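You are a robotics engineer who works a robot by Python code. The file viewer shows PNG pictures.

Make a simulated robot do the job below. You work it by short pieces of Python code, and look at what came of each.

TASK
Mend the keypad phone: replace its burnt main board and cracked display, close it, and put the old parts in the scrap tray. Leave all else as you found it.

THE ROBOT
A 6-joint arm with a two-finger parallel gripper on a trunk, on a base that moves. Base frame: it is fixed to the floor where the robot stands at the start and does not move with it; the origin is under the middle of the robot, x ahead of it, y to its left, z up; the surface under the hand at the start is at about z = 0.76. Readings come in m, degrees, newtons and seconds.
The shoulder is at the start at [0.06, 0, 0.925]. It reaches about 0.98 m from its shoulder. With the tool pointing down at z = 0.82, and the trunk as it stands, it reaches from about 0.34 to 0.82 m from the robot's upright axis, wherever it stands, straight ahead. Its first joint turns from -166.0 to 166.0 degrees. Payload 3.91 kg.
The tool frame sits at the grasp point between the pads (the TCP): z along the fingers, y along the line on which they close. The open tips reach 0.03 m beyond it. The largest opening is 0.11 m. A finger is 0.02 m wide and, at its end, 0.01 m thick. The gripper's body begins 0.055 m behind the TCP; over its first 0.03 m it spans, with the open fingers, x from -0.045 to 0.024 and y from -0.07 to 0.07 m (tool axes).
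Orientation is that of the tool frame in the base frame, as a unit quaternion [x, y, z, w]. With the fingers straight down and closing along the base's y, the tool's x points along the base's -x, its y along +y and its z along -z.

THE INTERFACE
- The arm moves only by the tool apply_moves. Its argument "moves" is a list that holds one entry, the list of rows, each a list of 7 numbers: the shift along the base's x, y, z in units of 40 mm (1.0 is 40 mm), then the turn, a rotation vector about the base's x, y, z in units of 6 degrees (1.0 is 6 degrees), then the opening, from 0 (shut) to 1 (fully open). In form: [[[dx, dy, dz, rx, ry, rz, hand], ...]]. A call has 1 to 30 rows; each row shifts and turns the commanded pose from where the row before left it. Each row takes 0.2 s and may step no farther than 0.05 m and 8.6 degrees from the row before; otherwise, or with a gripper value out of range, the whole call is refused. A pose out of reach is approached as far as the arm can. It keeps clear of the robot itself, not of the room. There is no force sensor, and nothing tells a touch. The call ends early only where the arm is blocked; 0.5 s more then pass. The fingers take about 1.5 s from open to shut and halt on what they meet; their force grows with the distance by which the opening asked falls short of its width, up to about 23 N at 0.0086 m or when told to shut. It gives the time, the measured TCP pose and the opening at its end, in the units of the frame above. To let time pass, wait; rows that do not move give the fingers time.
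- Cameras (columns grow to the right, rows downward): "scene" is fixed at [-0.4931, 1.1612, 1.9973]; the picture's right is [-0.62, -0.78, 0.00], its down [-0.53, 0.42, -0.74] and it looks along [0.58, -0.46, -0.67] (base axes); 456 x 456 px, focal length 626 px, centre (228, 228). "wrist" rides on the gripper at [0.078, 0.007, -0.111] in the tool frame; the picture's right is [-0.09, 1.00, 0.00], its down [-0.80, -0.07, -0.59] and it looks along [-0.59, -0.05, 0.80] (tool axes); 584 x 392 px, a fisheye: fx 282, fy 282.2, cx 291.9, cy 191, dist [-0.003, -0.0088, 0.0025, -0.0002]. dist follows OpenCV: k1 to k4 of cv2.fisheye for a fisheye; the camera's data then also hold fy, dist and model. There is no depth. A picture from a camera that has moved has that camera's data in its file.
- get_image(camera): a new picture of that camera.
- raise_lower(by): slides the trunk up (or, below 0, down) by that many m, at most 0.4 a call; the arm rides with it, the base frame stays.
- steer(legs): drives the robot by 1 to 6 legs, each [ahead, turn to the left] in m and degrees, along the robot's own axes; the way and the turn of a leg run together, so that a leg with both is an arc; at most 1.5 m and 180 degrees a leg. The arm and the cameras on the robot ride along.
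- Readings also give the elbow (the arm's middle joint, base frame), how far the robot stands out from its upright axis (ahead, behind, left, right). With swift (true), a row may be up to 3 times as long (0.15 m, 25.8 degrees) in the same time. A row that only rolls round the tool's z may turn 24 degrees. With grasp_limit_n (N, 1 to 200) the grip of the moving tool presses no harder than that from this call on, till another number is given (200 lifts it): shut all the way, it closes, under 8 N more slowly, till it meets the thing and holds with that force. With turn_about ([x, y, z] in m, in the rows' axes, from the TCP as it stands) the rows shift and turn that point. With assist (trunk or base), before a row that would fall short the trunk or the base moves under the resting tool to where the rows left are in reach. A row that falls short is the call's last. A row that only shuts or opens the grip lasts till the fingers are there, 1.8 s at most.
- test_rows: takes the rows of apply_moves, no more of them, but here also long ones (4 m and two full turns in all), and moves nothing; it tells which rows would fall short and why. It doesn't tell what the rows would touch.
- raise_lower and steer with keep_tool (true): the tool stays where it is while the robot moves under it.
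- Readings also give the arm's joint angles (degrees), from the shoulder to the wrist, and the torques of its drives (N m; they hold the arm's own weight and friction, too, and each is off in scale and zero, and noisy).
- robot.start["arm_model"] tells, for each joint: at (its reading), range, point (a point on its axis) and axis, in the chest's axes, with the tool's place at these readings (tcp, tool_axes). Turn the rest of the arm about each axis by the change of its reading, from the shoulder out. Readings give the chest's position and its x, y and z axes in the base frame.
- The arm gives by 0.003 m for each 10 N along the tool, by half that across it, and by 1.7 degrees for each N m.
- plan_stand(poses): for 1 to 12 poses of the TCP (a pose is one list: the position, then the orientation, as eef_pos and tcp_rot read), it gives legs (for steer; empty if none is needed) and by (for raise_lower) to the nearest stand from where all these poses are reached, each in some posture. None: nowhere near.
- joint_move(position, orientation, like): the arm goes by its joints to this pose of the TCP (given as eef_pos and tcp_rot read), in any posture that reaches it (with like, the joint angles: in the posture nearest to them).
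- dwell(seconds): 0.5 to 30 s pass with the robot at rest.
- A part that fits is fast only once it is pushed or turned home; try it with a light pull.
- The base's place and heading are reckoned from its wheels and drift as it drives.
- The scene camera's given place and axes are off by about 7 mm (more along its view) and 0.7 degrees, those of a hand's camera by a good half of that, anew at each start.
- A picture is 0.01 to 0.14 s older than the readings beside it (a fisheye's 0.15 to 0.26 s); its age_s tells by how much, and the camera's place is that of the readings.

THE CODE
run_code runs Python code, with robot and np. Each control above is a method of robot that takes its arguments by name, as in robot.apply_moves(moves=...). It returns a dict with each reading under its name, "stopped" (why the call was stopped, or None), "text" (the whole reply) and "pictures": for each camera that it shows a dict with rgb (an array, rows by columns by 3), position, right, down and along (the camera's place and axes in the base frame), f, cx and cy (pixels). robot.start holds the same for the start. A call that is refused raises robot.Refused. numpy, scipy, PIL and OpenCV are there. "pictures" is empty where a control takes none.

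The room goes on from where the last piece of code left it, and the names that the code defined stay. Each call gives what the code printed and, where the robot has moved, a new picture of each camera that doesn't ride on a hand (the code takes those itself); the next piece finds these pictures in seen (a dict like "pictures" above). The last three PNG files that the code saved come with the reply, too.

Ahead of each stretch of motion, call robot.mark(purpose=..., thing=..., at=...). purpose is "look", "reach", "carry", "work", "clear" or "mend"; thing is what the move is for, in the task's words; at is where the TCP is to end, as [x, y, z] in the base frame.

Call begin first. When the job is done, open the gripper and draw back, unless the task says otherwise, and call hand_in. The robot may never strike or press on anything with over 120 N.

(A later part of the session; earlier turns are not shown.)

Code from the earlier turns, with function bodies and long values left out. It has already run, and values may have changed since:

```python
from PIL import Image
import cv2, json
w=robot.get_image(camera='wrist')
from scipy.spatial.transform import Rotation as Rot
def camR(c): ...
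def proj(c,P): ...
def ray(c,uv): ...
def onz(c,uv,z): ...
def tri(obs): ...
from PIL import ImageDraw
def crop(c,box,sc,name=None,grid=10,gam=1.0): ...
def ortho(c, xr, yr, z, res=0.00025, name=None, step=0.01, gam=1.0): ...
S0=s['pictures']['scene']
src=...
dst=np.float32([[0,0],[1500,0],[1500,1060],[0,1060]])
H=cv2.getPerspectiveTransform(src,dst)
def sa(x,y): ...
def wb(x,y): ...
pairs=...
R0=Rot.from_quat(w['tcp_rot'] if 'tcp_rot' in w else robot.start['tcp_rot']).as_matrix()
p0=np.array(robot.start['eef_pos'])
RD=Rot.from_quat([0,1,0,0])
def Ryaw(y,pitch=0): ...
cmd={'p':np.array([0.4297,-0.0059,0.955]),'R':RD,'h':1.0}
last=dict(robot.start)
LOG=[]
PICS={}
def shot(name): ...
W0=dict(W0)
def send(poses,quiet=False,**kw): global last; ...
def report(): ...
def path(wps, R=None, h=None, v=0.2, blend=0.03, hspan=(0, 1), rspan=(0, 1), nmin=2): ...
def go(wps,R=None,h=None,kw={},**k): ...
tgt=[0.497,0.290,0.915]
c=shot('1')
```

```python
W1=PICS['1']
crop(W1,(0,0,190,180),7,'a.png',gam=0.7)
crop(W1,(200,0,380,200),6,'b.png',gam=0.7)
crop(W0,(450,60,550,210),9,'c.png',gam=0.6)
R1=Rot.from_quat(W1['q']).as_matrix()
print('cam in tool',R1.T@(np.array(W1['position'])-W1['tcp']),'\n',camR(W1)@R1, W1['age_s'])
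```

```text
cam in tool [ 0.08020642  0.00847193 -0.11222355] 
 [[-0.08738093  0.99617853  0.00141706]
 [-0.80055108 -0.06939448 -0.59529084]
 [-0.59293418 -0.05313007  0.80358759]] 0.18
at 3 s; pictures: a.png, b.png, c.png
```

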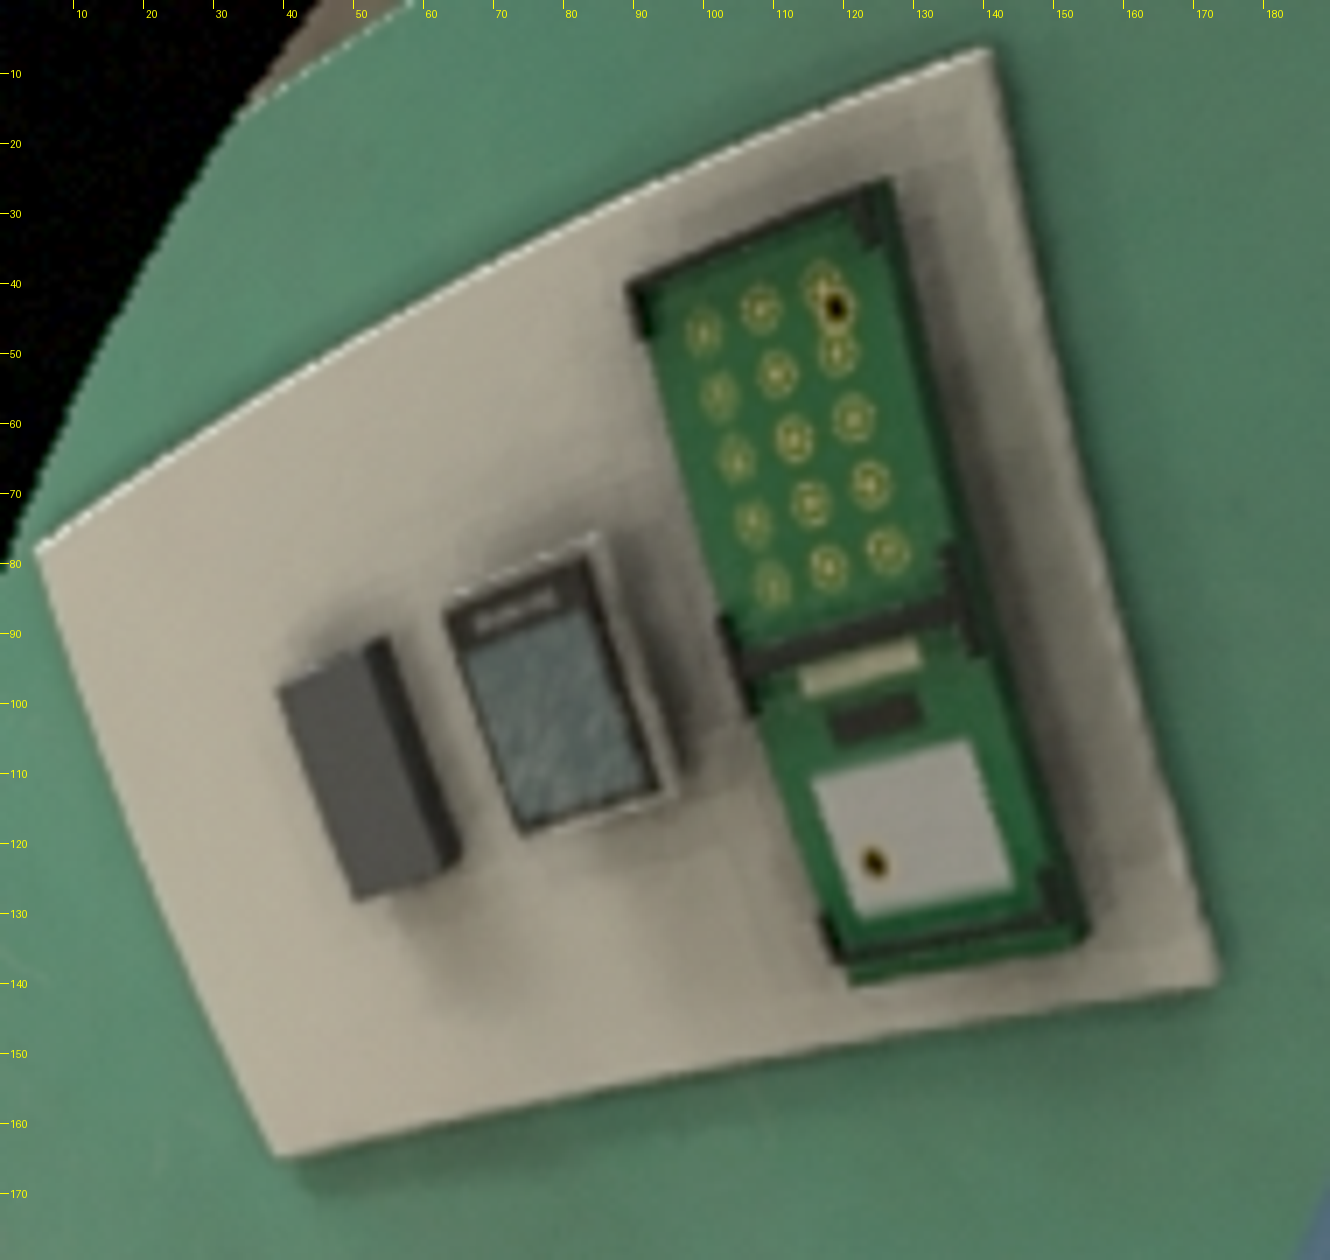

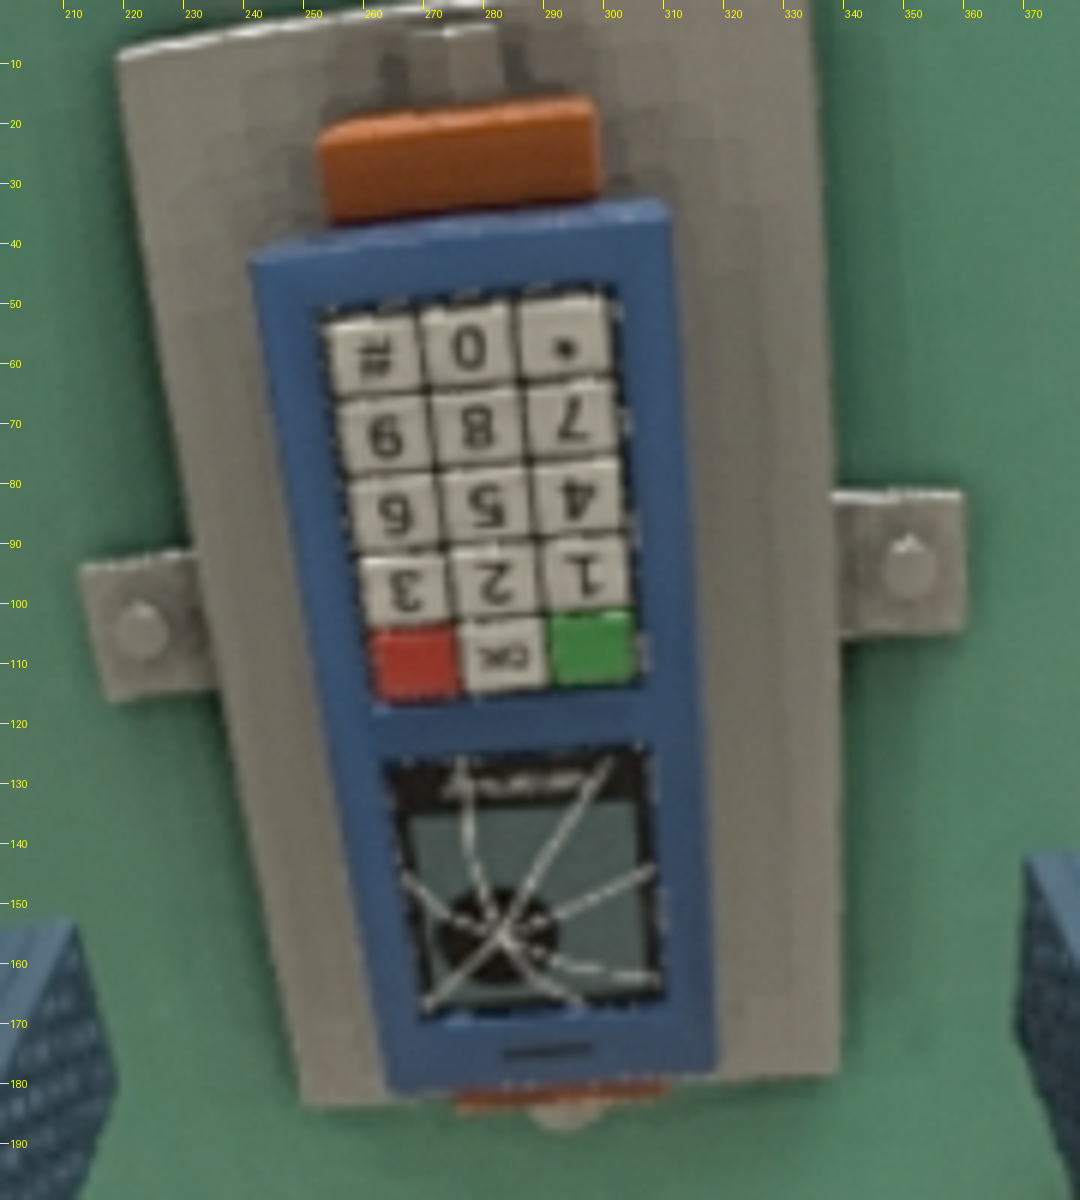

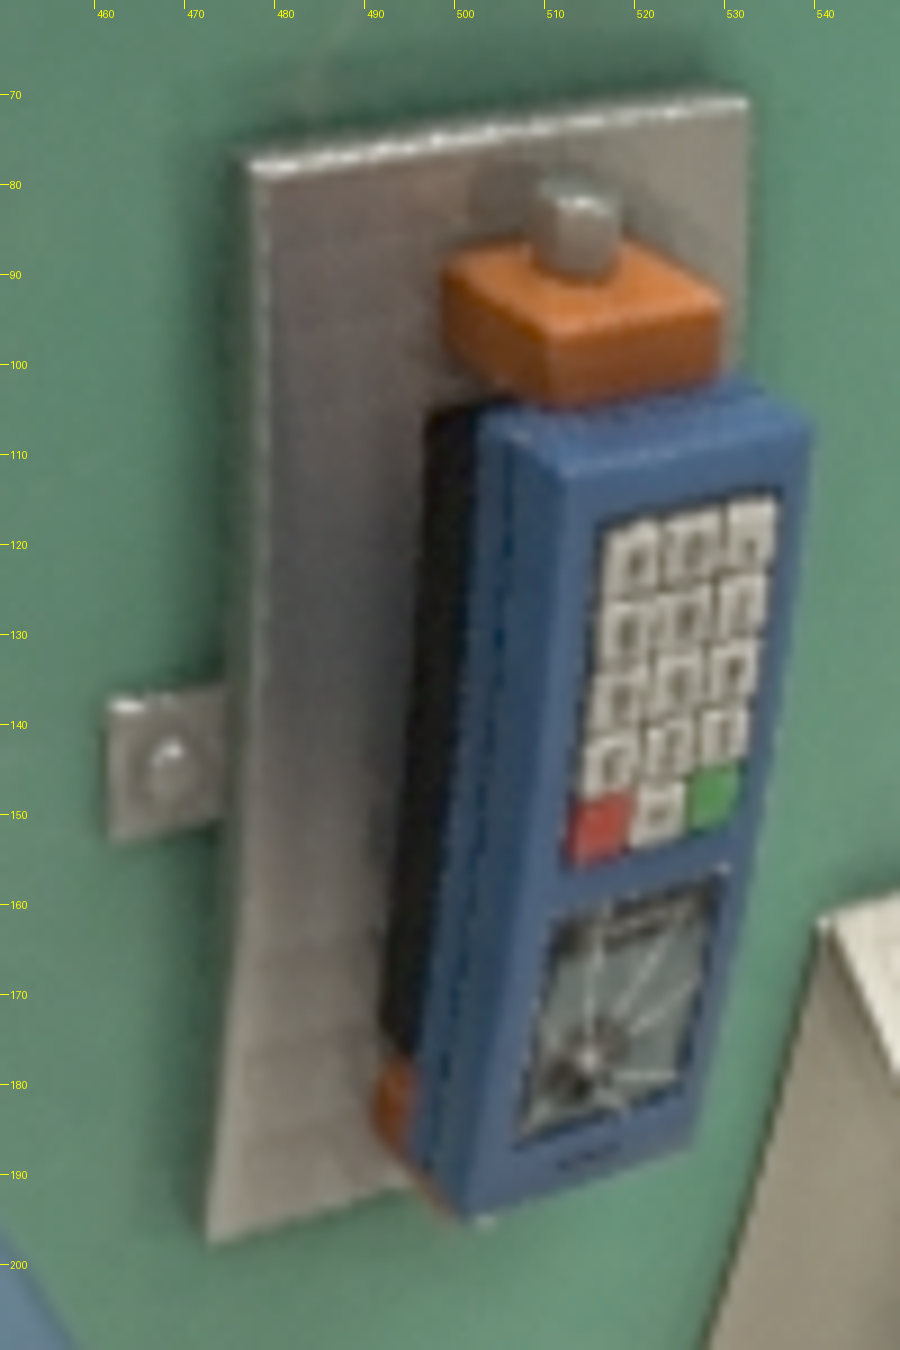

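```python
from scipy.optimize import least_squares
def px(x0,y0,sc): return lambda x,y:(x0+x/sc-.5,y0+y/sc-.5)
a1=px(0,0,7); b1=px(200,0,6); c0=px(450,60,9); b0=px(260,55,5)
OBS={
'matNL':{'0':b0(787,68),'1':a1(990,48)},
'matNR':{'0':(404.5/2-.5,257/2-.5),'1':a1(35,550)},
'matFR':{'0':(499/2-.5,435/2-.5),'1':a1(276,1158)},
'hole1':{'0':b0(735,229),'1':a1(835,307)},
'pad#':{'0':b0(631,236),'1':a1(703,333)},
'pad0':{'0':b0(679,226),'1':a1(760,309)},
'padR':{'0':b0(656,397),'1':a1(772,586)},
'padOK':{'0':b0(701,387),'1':a1(828,568)},
'padG':{'0':b0(746,377),'1':a1(887,551)},
'pad5':{'0':b0(691,308),'1':a1(794,440)},
'dispFR':{'0':b0(378,562),'1':a1(523,836)},
'dispFL':{'0':b0(520,527),'1':a1(662,792)},
'blkFR':{'0':b0(152,619),'1':a1(356,902)},
'blkNR':{'0':b0(97,470),'1':a1(277,690)},
'red':{'0':c0(601,829),'1':b1(415,665)},
'green':{'0':c0(712,799),'1':b1(591,650)},
'crack':{'0':c0(588,1058),'1':b1(502,937)},
'spk':{'0':c0(588,1158),'1':b1(547,1051)},
'cvNR':{'0':c0(560,472),'1':b1(250,262)},
'cvNL':{'0':c0(812,428),'1':b1(668,206)},
'cvFR':{'0':c0(470,1218),'1':b1(388,1094)},
'cvFL':{'0':c0(692,1146),'1':b1(717,1071)},
'plNR':{'0':c0(256,168),'1':b1(120,56)},
'plFR':{'0':c0(208,1243),'1':b1(302,1106)},
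'tabN':{'0':c0(113,705),'1':b1(81,567)},
'tabF':{'0':c0(112,843),'1':b1(106,702)},
'card':{'0':c0(822,920),'1':(790/2-.5,305/2-.5)},
}
del OBS['card']
FING=[(0.1103,-1,1,(194.3,155.3)),(0.1103,-1,-1,(202.5,181.5)),(0.1103,1,1,(388.7,140.6)),(0.1103,1,-1,(386,168.5)),
(0.0878,-1,1,b1(74,920)),(0.0878,-1,-1,b1(119,1085)),(0.0878,1,1,b1(1025,858)),(0.0878,1,-1,b1(1014,1025))]
MT=np.array([0.0785,0.007,-0.1115])
def orth(M):
    u,_,vt=np.linalg.svd(M); return u@vt
MR=orth((camR(W0)@R0+camR(W1)@R1)/2)  # rows: right, down, along in tool
def mkcam(c,tp,tR,mt,mR):
    d=dict(c); d['position']=tp+tR@mt; M=mR@tR.T; d['right'],d['down'],d['along']=M; return d
def toolpose(c): return c['tcp'],Rot.from_quat(c['q']).as_matrix()
def BA(OBS,FING,verbose=True,sp=0.0005,sr=0.12,extra=None):
    views=sorted({v for o in OBS.values() for v in o}); names=list(OBS)
    P0=np.array([tri([(PICS[v],uv) for v,uv in OBS[n].items()])[0] for n in names])
    x0=np.r_[np.zeros(6),0.03,0.01,0.0,np.zeros(6*len(views)),P0.ravel()]
    def unpack(x):
        mt=MT+x[:3]; mR=Rot.from_rotvec(x[3:6]).as_matrix()@MR; cams={}
        for i,v in enumerate(views):
            tp,tR=toolpose(PICS[v]); d=x[9+6*i:15+6*i]
            cams[v]=mkcam(PICS[v],tp+d[:3],Rot.from_rotvec(d[3:]).as_matrix()@tR,mt,mR)
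        return mt,mR,cams,dict(zip(names,x[9+6*len(views):].reshape(-1,3)))
    def res(x):
        mt,mR,cams,P=unpack(x); r=[]
        for n in names:
            for v,uv in OBS[n].items(): r+=list((proj(cams[v],P[n])-uv)/0.4)
        ct=mkcam(W0,np.zeros(3),np.eye(3),mt,mR)
        for w_,sy,sx,uv in FING: r+=list((proj(ct,[sx*x[7],sy*(w_/2+x[8]),x[6]])-uv)/0.4)
        r+=list(x[:3]/0.003)+list(x[3:6]/np.radians(0.4))+[(x[6]-0.03)/0.002,(x[7]-0.01)/0.0005,x[8]/0.0003]
        for i in range(len(views)):
            d=x[9+6*i:15+6*i]; r+=list(d[:3]/sp)+list(d[3:]/np.radians(sr))
        if extra: r+=extra(P)
        return np.array(r)
    sol=least_squares(res,x0,loss='soft_l1',f_scale=2,x_scale=0.001)
    mt,mR,cams,P=unpack(sol.x); x=sol.x
    sd=np.sqrt(np.diag(np.linalg.inv(sol.jac.T@sol.jac)))
    if verbose:
        print('mount',(mt*1000).round(1),'+-',(sd[:3]*1000).round(1),'rot',np.degrees(x[3:6]).round(2),'+-',np.degrees(sd[3:6]).round(2),'tip',(x[6:9]*1000).round(2),'rms',np.sqrt(np.mean(sol.fun**2)).round(2))
        for i,v in enumerate(views): d=x[9+6*i:15+6*i]; print(v,(d[:3]*1000).round(2),np.degrees(d[3:]).round(2))
        for n in names: print(n,(P[n]*1000).round(1),[tuple((proj(cams[v],P[n])-uv).round(1).tolist()) for v,uv in OBS[n].items()])
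        ct=mkcam(W0,np.zeros(3),np.eye(3),mt,mR)
        print([(proj(ct,[sx*x[7],sy*(w_/2+x[8]),x[6]])-uv).round(1).tolist() for w_,sy,sx,uv in FING])
    return mt,mR,cams,P,x
mt,mR,cams,P,xs=BA(OBS,FING)
```

```text
mount [  79.8    8.4 -108.2] +- [0.9 0.6 2. ] rot [-0.1   0.38  0.27] +- [0.33 0.19 0.09] tip [28.61  9.32  0.35] rms 0.51
0 [ 0.19 -0.05 -0.06] [ 0.02 -0.01 -0.04]
1 [-0.19  0.05  0.06] [-0.04  0.01 -0.02]
matNL [413.5 134.7 760.4] [(0.0, -0.1), (-0.0, 0.1)]
matNR [ 470.3 -120.2  759.1] [(0.0, -0.1), (-0.0, 0.1)]
matFR [615.4 -86.6 758.4] [(0.0, -0.2), (-0.0, 0.2)]
hole1 [447.8 118.  776. ] [(-0.0, 0.1), (0.0, -0.1)]
pad# [449.5  93.5 775.7] [(-0.0, 0.2), (0.0, -0.1)]
pad0 [447.  104.6 775.9] [(-0.0, 0.0), (0.0, -0.0)]
padR [489.2 102.3 775.2] [(-0.0, 0.0), (0.0, -0.0)]
padOK [486.7 113.3 775.4] [(0.0, -0.1), (-0.0, 0.1)]
padG [484.3 124.4 775.7] [(0.0, -0.0), (-0.0, 0.0)]
pad5 [467.  109.  775.4] [(-0.0, 0.1), (0.0, -0.1)]
dispFR [531.9  36.6 771.9] [(0.0, -0.0), (-0.0, 0.0)]
dispFL [524.   71.6 772.2] [(0.0, -0.1), (-0.0, 0.1)]
blkFR [547.6 -20.2 766.7] [(0.0, -0.0), (-0.0, 0.0)]
blkNR [503.8 -29.2 767.6] [(-0.0, 0.0), (0.0, -0.0)]
red [496.5 271.9 811.4] [(-0.0, 0.0), (0.0, -0.0)]
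green [491.4 294.6 811.5] [(0.0, -0.0), (-0.0, 0.0)]
crack [537.4 288.  809.6] [(0.0, -0.0), (-0.0, 0.0)]
spk [556.3 297.  809.6] [(0.0, -0.3), (-0.0, 0.2)]
cvNR [444.5 246.1 809.8] [(-0.1, 0.4), (0.1, -0.2)]
cvNL [432.3 295.7 810.8] [(0.4, -0.9), (-0.1, 0.4)]
cvFR [566.4 273.7 810.5] [(-0.0, 0.3), (0.0, -0.2)]
cvFL [556.5 323.2 809.2] [(0.0, -0.1), (-0.0, 0.0)]
plNR [419.1 217.  767.3] [(-0.1, 0.4), (0.1, -0.3)]
plFR [601.6 256.2 768.1] [(0.0, -0.1), (-0.0, 0.1)]
tabN [503.7 212.9 760.1] [(-0.0, 0.0), (0.0, -0.0)]
tabF [527.1 217.8 761. ] [(-0.0, 0.2), (0.0, -0.2)]
[[-0.1, -0.1], [-0.2, 0.1], [0.4, 0.2], [0.3, 0.5], [0.4, 0.4], [0.1, -0.1], [-0.5, -1.0], [-0.4, -0.3]]
at 3 s; pictures: none, as the robot has not moved
```

```python
def cam(v):
    if v in cams: return cams[v]
    tp,tR=toolpose(PICS[v]); return mkcam(PICS[v],tp,tR,mt,mR)
class Fr:
    def __init__(s,x,y,yaw):
        s.o=np.array([x,y,0.]); s.yaw=yaw; s.R=Rot.from_euler('z',yaw,degrees=True).as_matrix()
    def __call__(s,u,v,z): return s.o+s.R@np.array([u,v,z])
    def inv(s,P): return (np.asarray(P)-s.o)@s.R
def rect(c,F,ar,br,fix,plane='top',res=0.00015,name=None,step=0.005,gam=0.7,lines=()):
    # top: rows u (up=+u), cols v (left=+v), fix=z ; side: rows z, cols u, fix=v ; end: rows z, cols v, fix=u
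    A=np.arange(ar[1],ar[0],-res); B=np.arange(br[1],br[0],-res)
    a,b=np.meshgrid(A,B,indexing='ij'); f=np.full_like(a,fix)
    L={'top':(a,b,f),'side':(b,f,a),'end':(f,b,a)}[plane]
    Pw=np.stack(L,-1)@F.R.T+F.o
    uv=proj(c,Pw).astype(np.float32)
    im=cv2.remap(c['rgb'],uv[...,0],uv[...,1],cv2.INTER_CUBIC)
    if name is False: return im,A,B
    im=Image.fromarray((255*(im/255.)**gam).astype(np.uint8)); d=ImageDraw.Draw(im)
    for x in np.arange(np.ceil(ar[0]/step)*step,ar[1],step):
        Y=(ar[1]-x)/res; d.line([0,Y,8,Y],fill=(255,255,0)); d.line([im.width-8,Y,im.width,Y],fill=(255,255,0)); d.text((10,Y-5),'%.0f'%(x*1000),fill=(255,255,0))
    for y in np.arange(np.ceil(br[0]/step)*step,br[1],step):
        X=(br[1]-y)/res; d.line([X,0,X,8],fill=(255,255,0)); d.line([X,im.height-8,X,im.height],fill=(255,255,0)); d.text((X-6,10),'%.0f'%(y*1000),fill=(255,255,0))
    for ax,val in lines:
        if ax==0: Y=(ar[1]-val)/res; [d.line([x,Y,x+3,Y],fill=(255,0,255)) for x in range(0,im.width,12)]
        else: X=(br[1]-val)/res; [d.line([X,y,X,y+3],fill=(255,0,255)) for y in range(0,im.height,12)]
    if name: im.save(name)
    return im
def hcat(ims,name):
    W=sum(i.width for i in ims)+6*(len(ims)-1);Hh=max(i.height for i in ims);o=Image.new('RGB',(W,Hh));x=0
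    for i in ims:o.paste(i,(x,0));x+=i.width+6
    o.save(name)
def vcat(ims,name):
    Hh=sum(i.height for i in ims)+6*(len(ims)-1);W=max(i.width for i in ims);o=Image.new('RGB',(W,Hh));y=0
    for i in ims:o.paste(i,(0,y));y+=i.height+6
    o.save(name)
PH=Fr(0.4999,0.2847,12.4)
hcat([rect(cam(v),PH,(-0.085,0.08),(-0.04,0.04),0.810) for v in '01'],'a.png')
vcat([rect(cam('0'),PH,(0.76,0.82),(-0.09,0.09),-0.026,'side',gam=0.5,res=0.00012),rect(cam('0'),PH,(0.76,0.82),(-0.04,0.04),-0.064,'end',gam=0.5,res=0.00012)],'b.png')
crop(W1,(420,150,584,340),7,'c.png',grid=0)
im=Image.open('c.png').rotate(180); im.save('c.png')
```

```text
at 3 s; pictures: a.png, b.png, c.png
```

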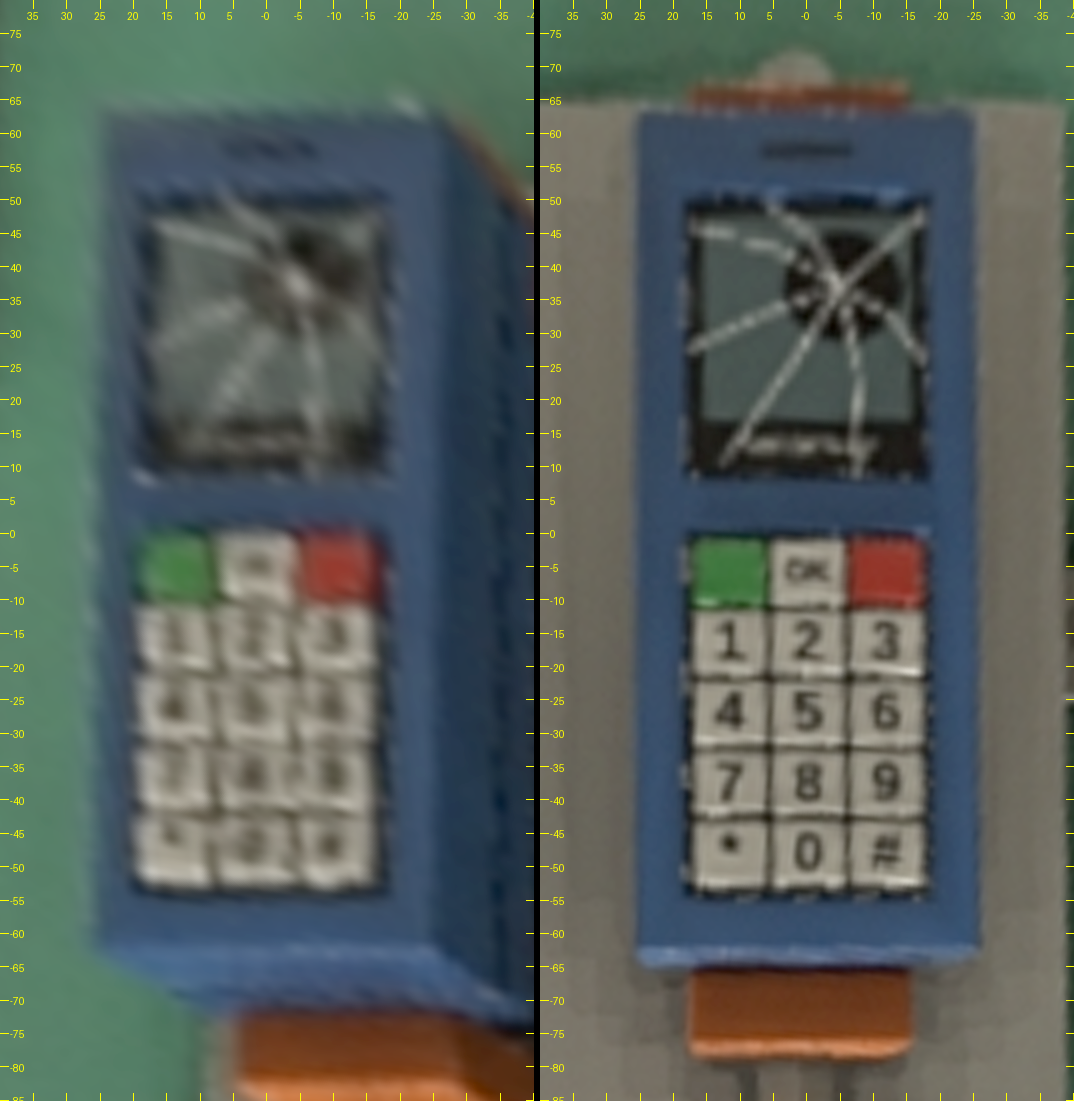

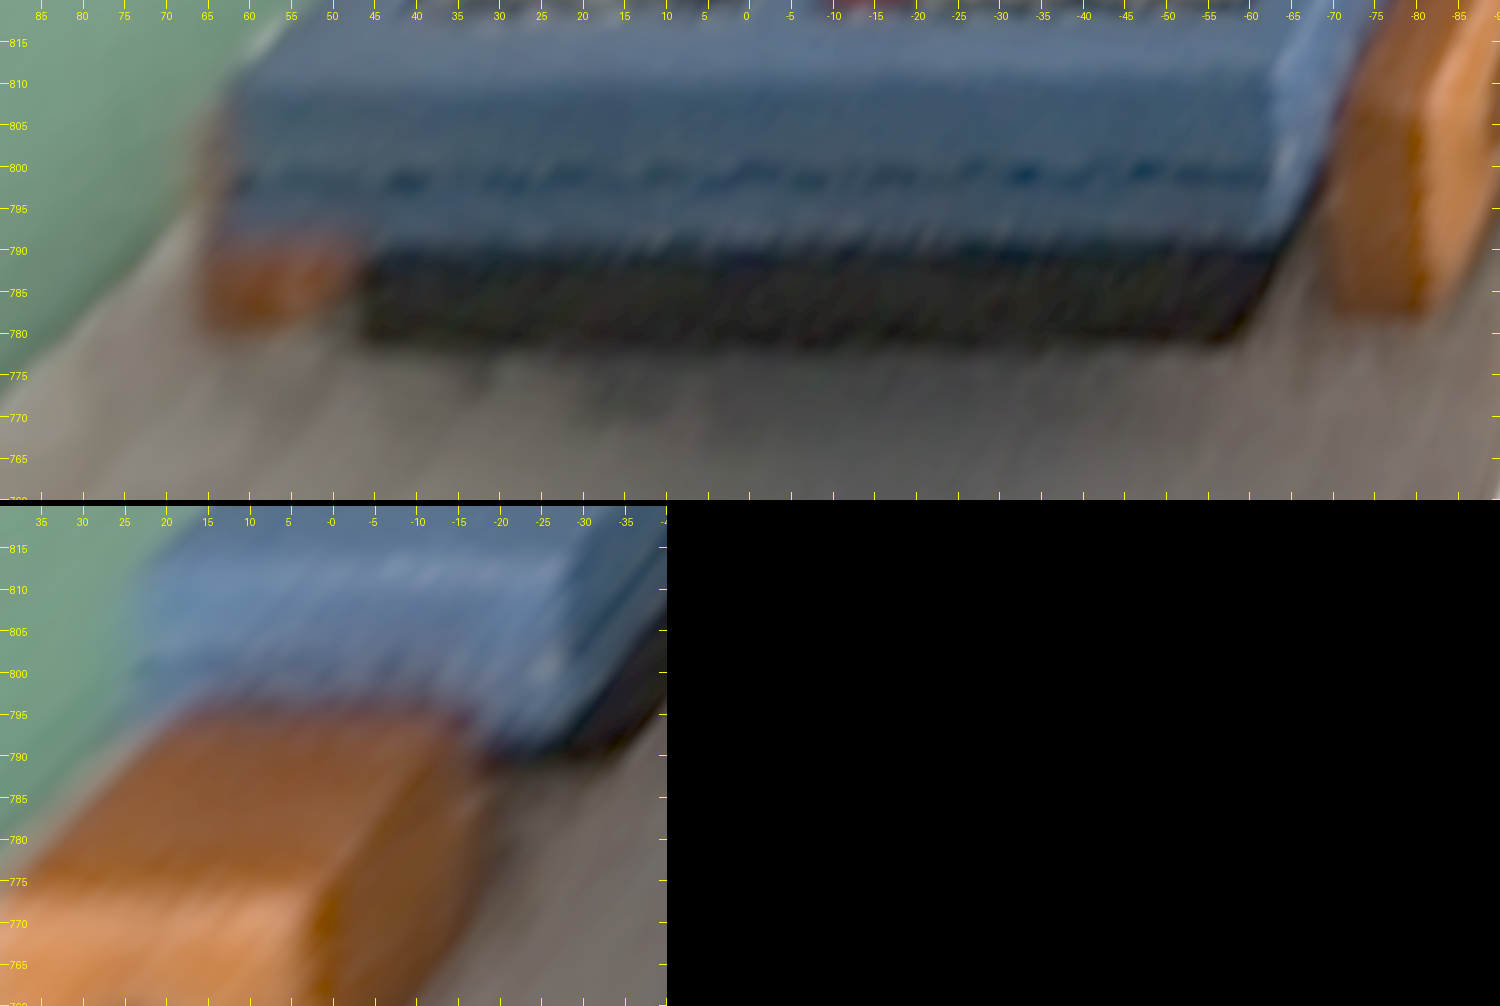

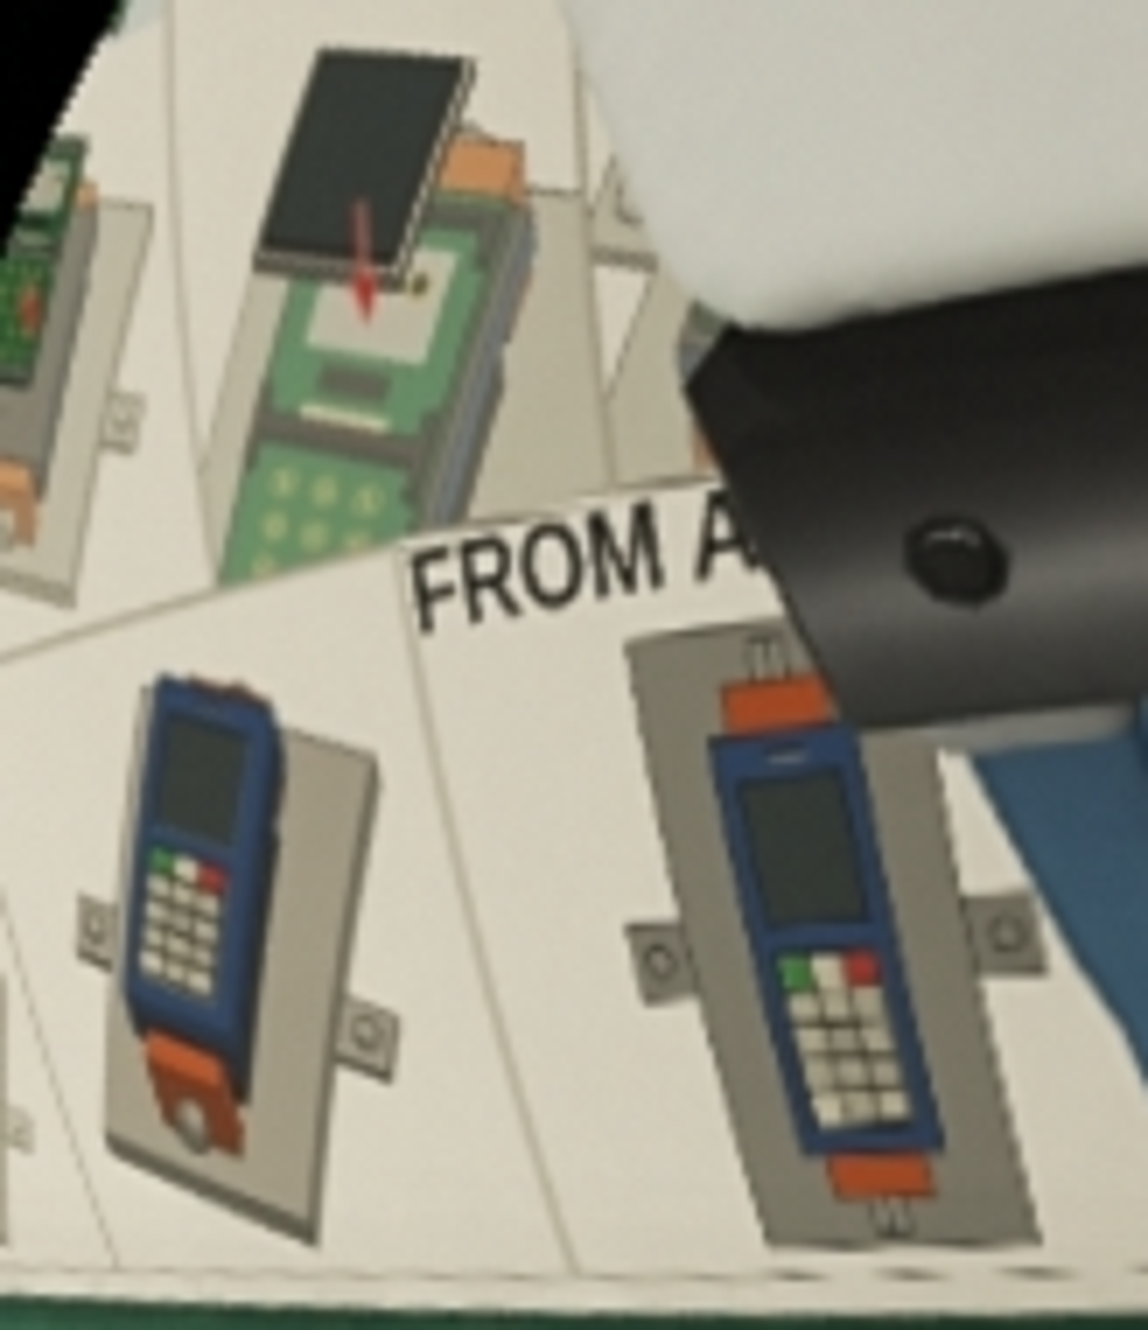

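```python
TIP=0.0286
tgt=PH(0,0,0.802+TIP)
robot.mark(purpose='reach',thing='front cover of the phone',at=tgt.tolist())
go([PH(0,0,0.87),tgt],Ryaw(12.4),0.6,v=0.12,hspan=(0,0.6))
c=shot('2')
crop(c,(0,0,584,392),2,'w.png',grid=50)
crop(c,(200,40,380,240),6,'a.png',gam=0.7)
rect(cam('2'),PH,(-0.07,0.08),(-0.045,0.045),0.810,name='b.png')
R2=Rot.from_quat(c['q']).as_matrix()
print('cam in tool',R2.T@(np.array(c['position'])-c['tcp']),'\n',camR(c)@R2, c['age_s'])
```

```text
t 4.3 pos [0.5005, 0.2849, 0.83] err mm [ 0.6  0.2 -0.6] rot err [ 0.02 -0.23  0.  ] w 0.0664 tq [-0.34, -20.14, -0.08, -7.87, -0.04, 0.09, 0.0] stopped None
cam in tool [ 0.07861054  0.00781382 -0.11221692] 
 [[-0.08706606  0.99614534  0.00151583]
 [-0.8009276  -0.06906799 -0.59468948]
 [-0.59234699 -0.05300108  0.80388521]] 0.179
at 4 s; pictures: scene, w.png, a.png, b.png
```

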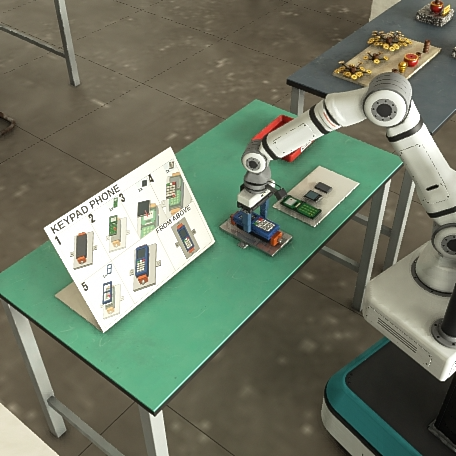

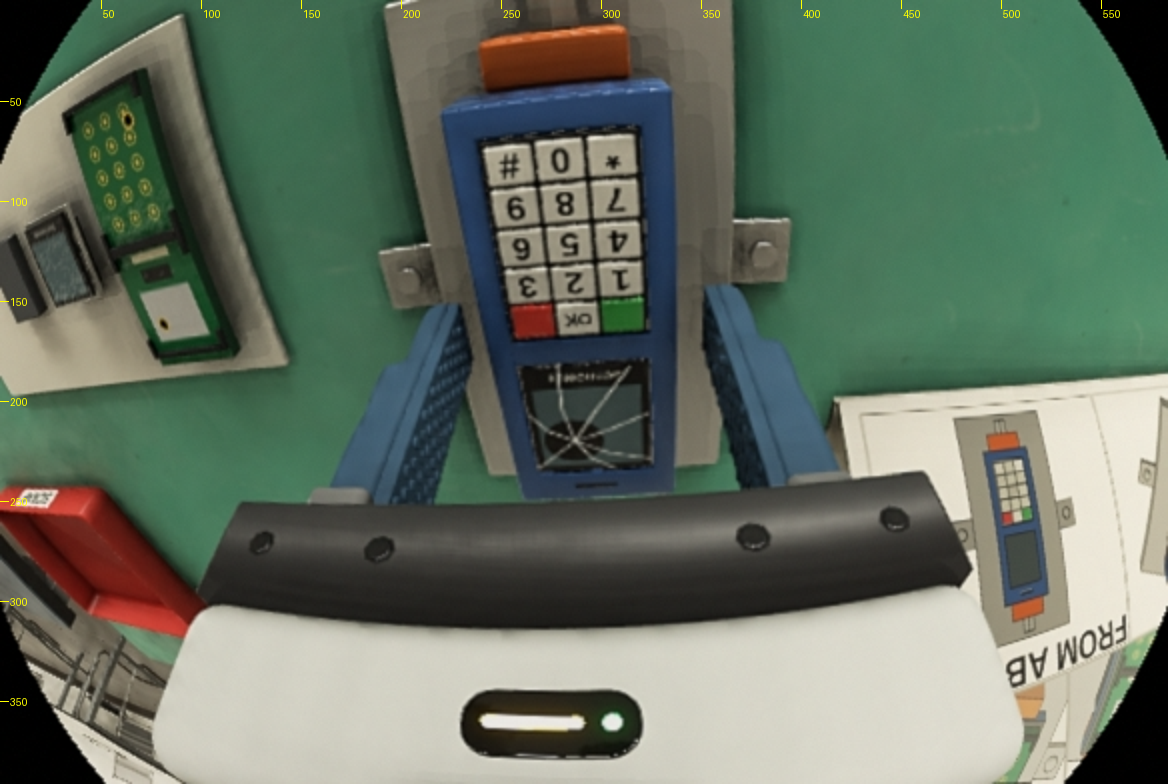

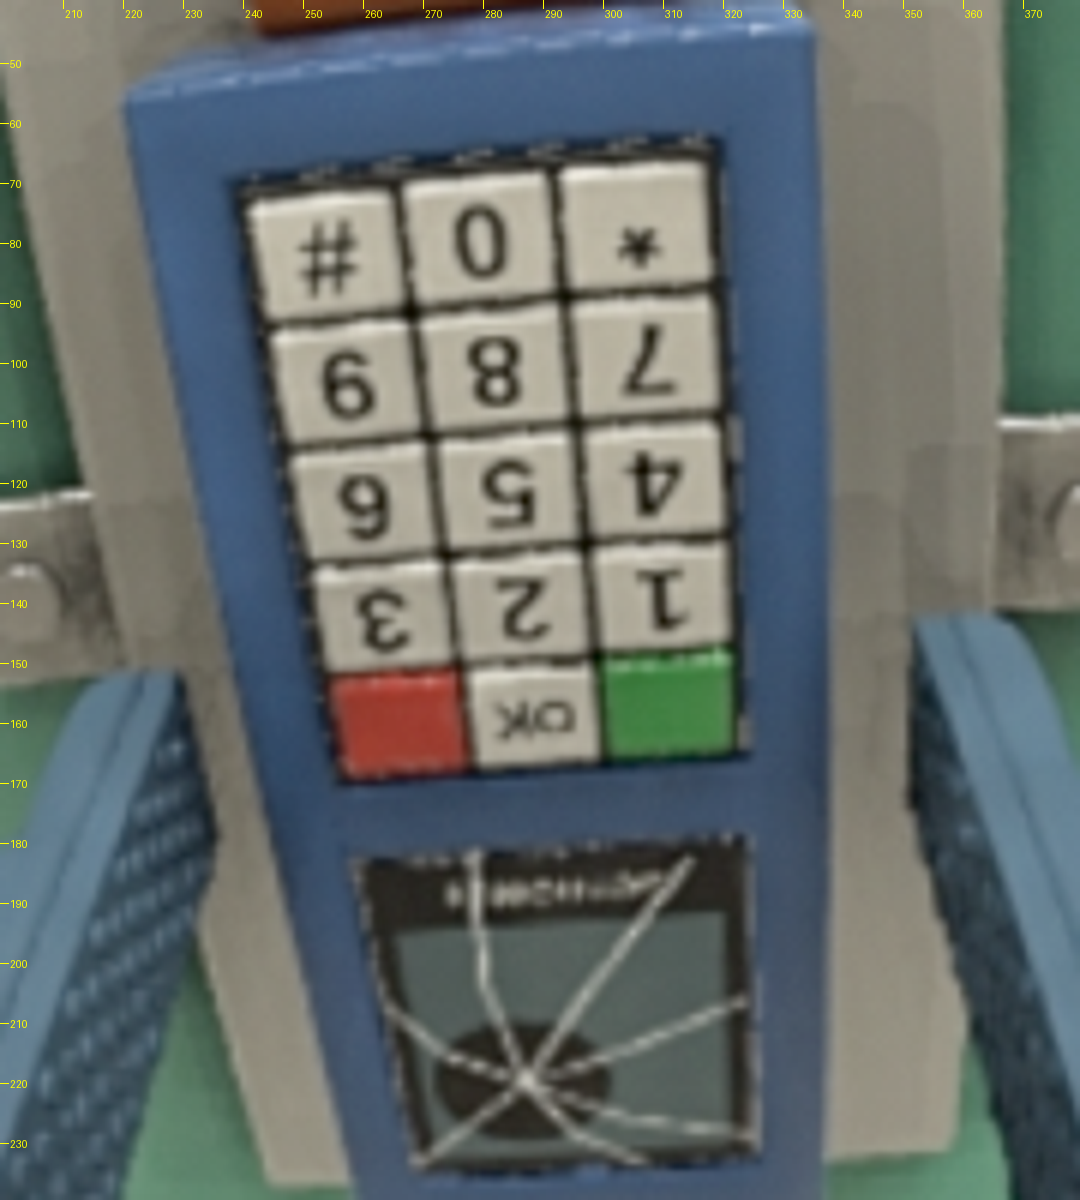

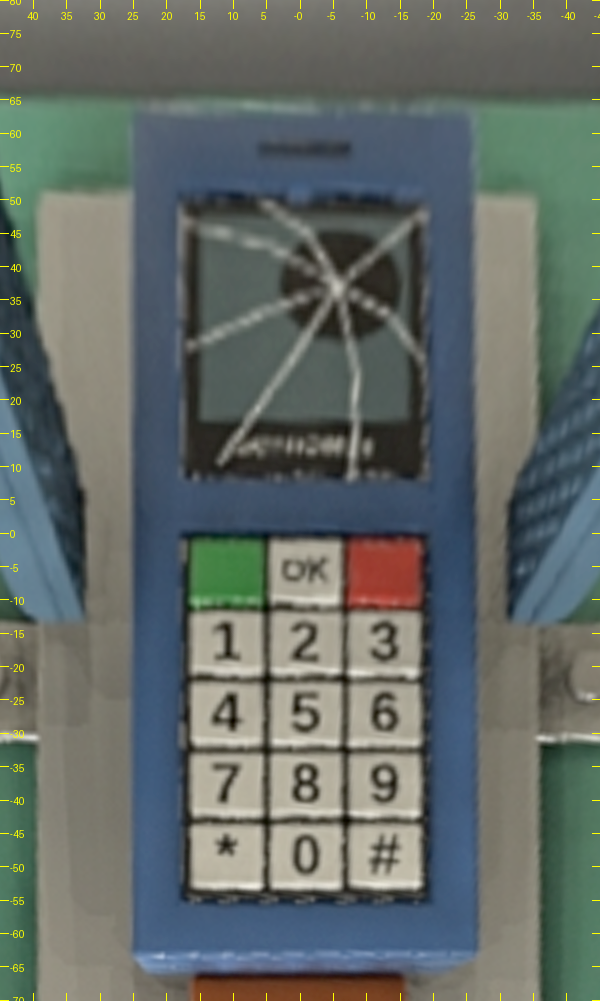

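```python
for v in '012':
    c=PICS[v]; p_,R_=c['cmd']; R_=R_.as_matrix()
    print(v,(R_.T@(np.array(c['position'])-p_)*1000).round(2),np.degrees(Rot.from_matrix(MR.T@camR(c)@R_).as_rotvec()).round(3), 'reading',(R_.T@(c['tcp']-p_)*1000).round(2))
W2=PICS['2']
crop(W2,(0,0,160,210),6,'a.png',gam=0.7)
crop(W2,(170,0,410,260),5,'b.png',gam=0.7)
```

```text
0 [  79.     7.1 -112.5] [-0.031 -0.054  0.005] reading [0. 0. 0.]
1 [  80.88    9.43 -112.  ] [-0.108  0.167 -0.103] reading [ 0.24  0.77 -0.1 ]
2 [  78.43    7.93 -111.3 ] [-0.112  0.128  0.015] reading [-0.63  0.07  0.6 ]
at 4 s; pictures: a.png, b.png
```

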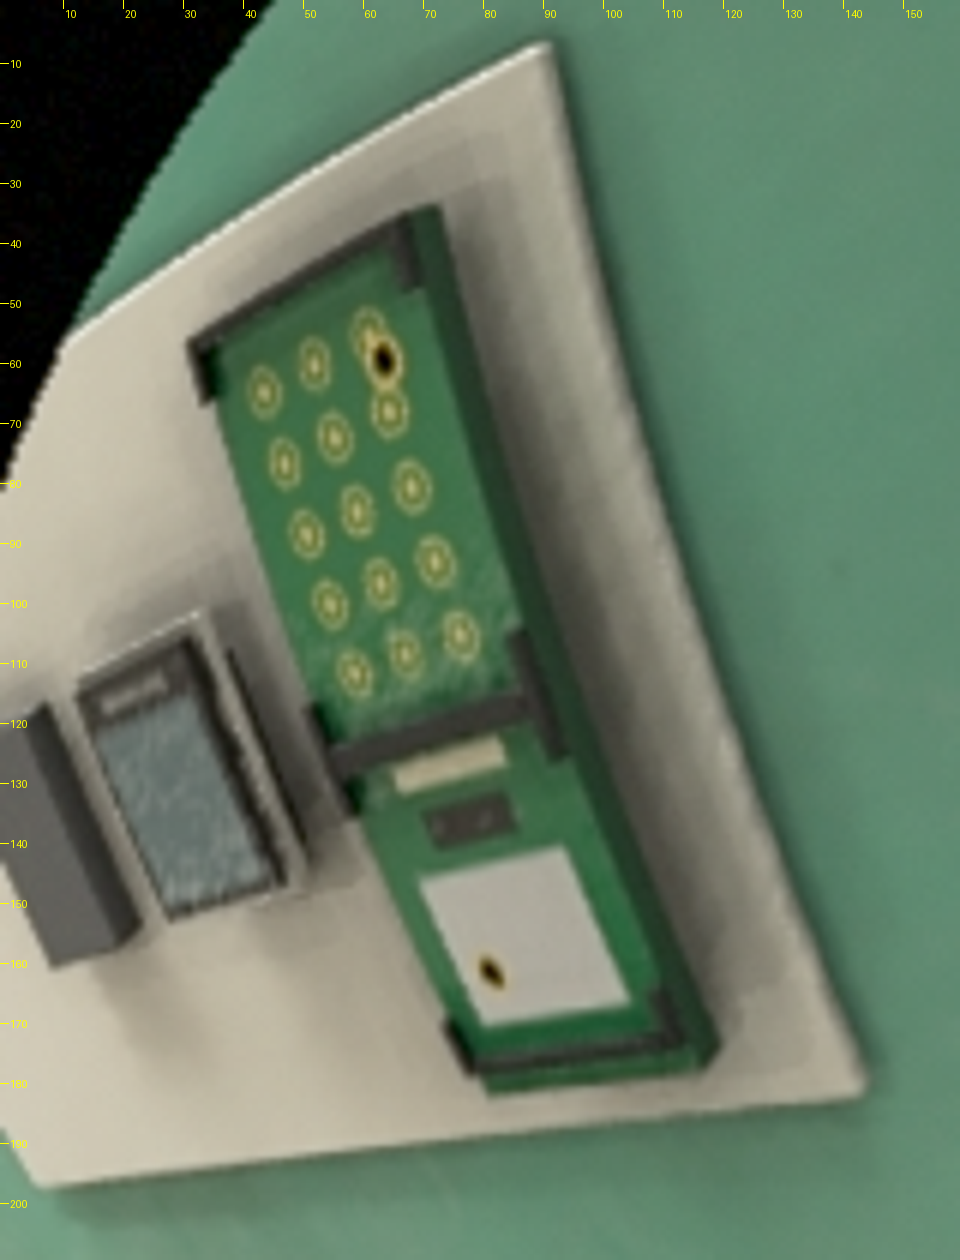

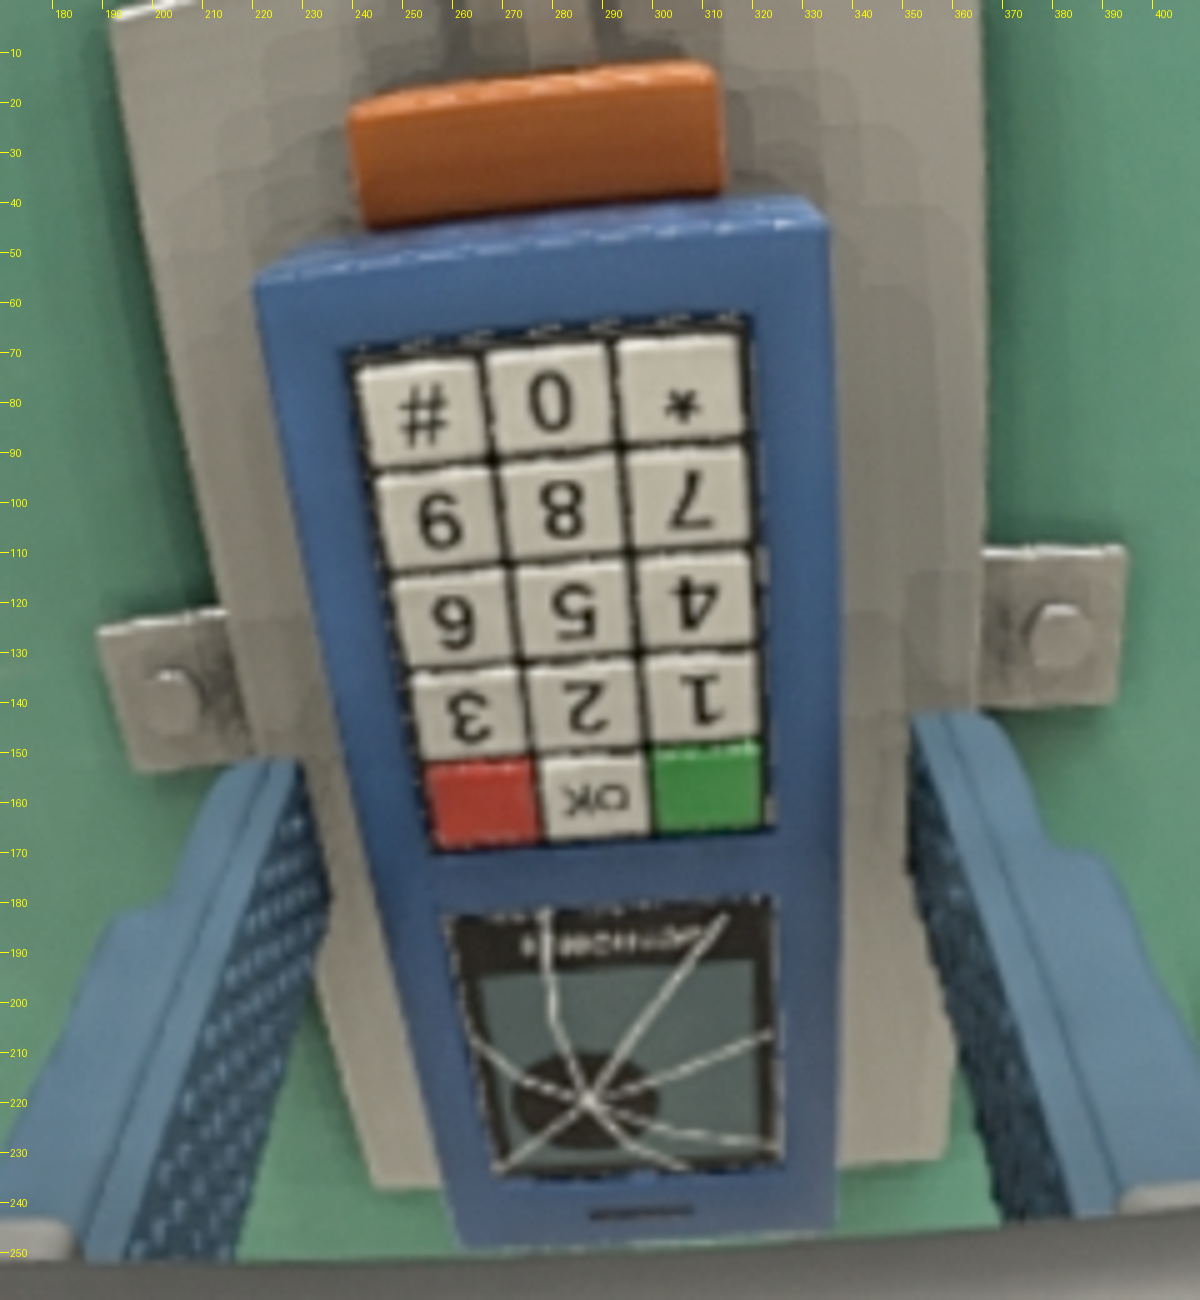

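```python
for i in range(2):
    r=robot.get_image(camera='wrist'); c=r['pictures']['wrist']
    p_,R_=cmd['p'],cmd['R'].as_matrix()
    print((R_.T@(np.array(c['position'])-p_)*1000).round(2),np.degrees(Rot.from_matrix(MR.T@camR(c)@R_).as_rotvec()).round(3),c['age_s'])
    g=lambda a: cv2.cvtColor(a,cv2.COLOR_RGB2GRAY).astype(np.float32)[40:168,230:358]
    print(cv2.phaseCorrelate(g(W2['rgb']),g(c['rgb'])), np.abs(W2['rgb'].astype(float)-c['rgb']).mean())
a2=px(0,0,6); b2=px(170,0,5); z2=px(200,40,6)
add={'matNL':a2(548,43),'hole1':a2(383,360),'pad#':a2(264,392),'pad0':a2(314,364),'padR':a2(355,672),'padOK':a2(406,654),'padG':a2(460,636),'pad5':a2(357,511),
'dispFR':a2(169,922),'dispFL':a2(286,884),'blkFR':a2(52,968),'red':z2(400,722),'green':z2(667,705),'crack':z2(526,1080),'spk':b2(641,1213),'cvNR':b2(255,280),'cvNL':b2(829,222),'cvFR':b2(459,1247),'cvFL':b2(836,1228),'plFR':b2(373,1189),'tabN':b2(98,630),'tabF':b2(136,773)}
for k,v in add.items(): OBS[k]['2']=v
OBS['hole2']={'1':a1(875,862),'2':a2(491,972)}
OBS['matFL']={'1':a1(1220,980),'2':a2(868,1092)}
OBS['star']={'1':b1(566,349),'2':z2(640,246)}
OBS['zero']={'1':b1(469,348),'2':z2(481,242)}
OBS['tabLN']={'1':b1(962,492),'2':b2(1126,547)}
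OBS['tabLF']={'1':b1(966,632),'2':b2(1117,703)}
OBS['plFL']={'1':b1(839,1074),'2':b2(946,1157)}
OBS['shFR']={'1':a1(862,919),'2':a2(484,1026)}
OBS['shFL']={'1':a1(1014,887),'2':a2(630,1001)}
OBS['shNL']={'1':a1(968,738),'2':a2(564,845)}
OBS['shNR']={'1':a1(811,777),'2':a2(418,880)}
del OBS['cvNL']['0']
FING+=[(0.0664,-1,1,z2(180,671)),(0.0664,-1,-1,z2(218,838)),(0.0664,1,1,z2(913,620)),(0.0664,1,-1,z2(908,795))]
mt,mR,cams,P,xs=BA(OBS,FING)
```

```text
[  78.43    7.93 -111.3 ] [-0.112  0.128  0.015] 0.179
((0.009948380875215435, 0.010982947717288027), 1.0005013576010242) 9.258276255707763
[  78.43    7.93 -111.3 ] [-0.112  0.128  0.015] 0.179
((0.004681637725148846, 0.008346478386457079), 0.9986952159088105) 2.187663078930202
mount [  80.4    8.6 -109.1] +- [0.8 0.5 1.9] rot [-0.17  0.41  0.33] +- [0.25 0.15 0.09] tip [28.98  9.45  0.88] rms 0.52
0 [ 0.29  0.02 -0.02] [ 0.02 -0.06 -0.04]
1 [-0.5  -0.21  0.33] [-0.1   0.04 -0.04]
2 [ 0.18  0.18 -0.31] [0.05 0.03 0.  ]
matNL [412.3 134.2 762.3] [(0.1, -0.2), (0.0, 0.2), (-0.0, 0.0)]
matNR [ 468.8 -119.4  762.2] [(0.0, -0.1), (-0.0, 0.1)]
matFR [613.4 -86.  760.9] [(0.0, -0.1), (-0.0, 0.1)]
hole1 [446.6 117.5 777.9] [(-0.0, 0.2), (-0.0, 0.1), (0.0, -0.1)]
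pad# [448.3  93.2 777.6] [(-0.0, 0.1), (0.1, -0.1), (-0.0, 0.0)]
pad0 [445.8 104.2 777.8] [(-0.0, -0.0), (0.1, 0.0), (-0.1, 0.0)]
padR [487.7 102.  777.1] [(-0.0, -0.1), (0.0, -0.1), (0.0, 0.1)]
padOK [485.3 112.9 777.2] [(-0.0, -0.1), (0.1, 0.0), (-0.1, 0.1)]
padG [483.  124.  777.5] [(-0.0, -0.1), (0.1, 0.0), (-0.1, 0.0)]
pad5 [465.6 108.6 777.5] [(0.0, 0.1), (-0.1, -0.0), (0.1, -0.0)]
dispFR [530.   36.5 774.9] [(0.1, 0.1), (-0.4, 0.0), (0.3, -0.1)]
dispFL [522.3  71.3 774.5] [(0.0, -0.2), (-0.2, -0.0), (0.1, 0.1)]
blkFR [546.  -20.  769.2] [(0.0, 0.1), (-0.0, -0.0), (0.0, -0.1)]
blkNR [502.3 -29.  770.1] [(-0.0, 0.1), (0.0, -0.1)]
red [495.1 271.3 812.2] [(-0.1, -0.2), (0.1, -0.3), (-0.0, 0.3)]
green [490.1 293.9 812.5] [(-0.1, -0.1), (-0.1, -0.1), (0.1, 0.1)]
crack [536.  287.3 810.9] [(-0.0, 0.0), (-0.2, -0.0), (0.2, -0.0)]
spk [554.9 296.4 811.1] [(0.2, -0.2), (-0.0, 0.3), (-0.0, -0.2)]
cvNR [443.2 245.6 811. ] [(-0.1, 0.2), (0.2, -0.4), (-0.1, 0.2)]
cvNL [431.2 294.9 816.7] [(-0.2, 1.0), (0.1, -0.4)]
cvFR [565.  273.1 811.6] [(-0.1, 0.3), (-0.1, -0.3), (0.1, 0.1)]
cvFL [555.1 322.9 810.6] [(0.2, 0.0), (0.3, 0.2), (-0.3, -0.2)]
plNR [417.8 216.3 768.9] [(-0.1, 0.3), (0.0, -0.2)]
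plFR [600.3 255.9 769.2] [(0.0, -0.1), (0.3, 0.2), (-0.2, -0.1)]
tabN [502.6 212.3 761.9] [(0.1, 0.3), (-0.1, 0.3), (0.1, -0.4)]
tabF [525.7 217.2 762.5] [(-0.1, 0.2), (0.0, -0.2), (0.0, 0.1)]
hole2 [532.2 115.3 777.5] [(0.0, 0.0), (-0.0, -0.0)]
matFL [556.5 167.3 762.9] [(0.0, 0.0), (-0.0, -0.0)]
star [450.4 285.4 813.6] [(-0.1, 0.0), (0.0, -0.0)]
zero [451.8 273.7 813.1] [(-0.1, 0.0), (0.0, -0.0)]
tabLN [470.8 350.5 765.3] [(0.1, -0.1), (-0.1, 0.1)]
tabLF [494.4 356.9 763.9] [(0.1, -0.1), (-0.1, 0.1)]
plFL [579.  352.9 769.7] [(0.2, -0.1), (-0.1, 0.1)]
shFR [541.7 110.8 777.5] [(-0.2, -0.3), (0.2, 0.2)]
shFL [535.8 139.2 776. ] [(-0.1, -0.2), (0.1, 0.1)]
shNL [511.7 135.1 777.4] [(0.1, 0.1), (-0.0, -0.1)]
shNR [518.4 105.1 777.2] [(0.0, 0.0), (-0.0, -0.0)]
[[-0.1, -0.1], [-0.2, 0.2], [0.5, 0.3], [0.3, 0.8], [0.2, 0.4], [-0.1, 0.0], [-0.2, -0.8], [-0.3, -0.1], [0.2, 0.2], [0.3, -0.1], [-0.3, -0.3], [-0.2, -0.7]]
at 4 s; pictures: none, as the robot has not moved
```

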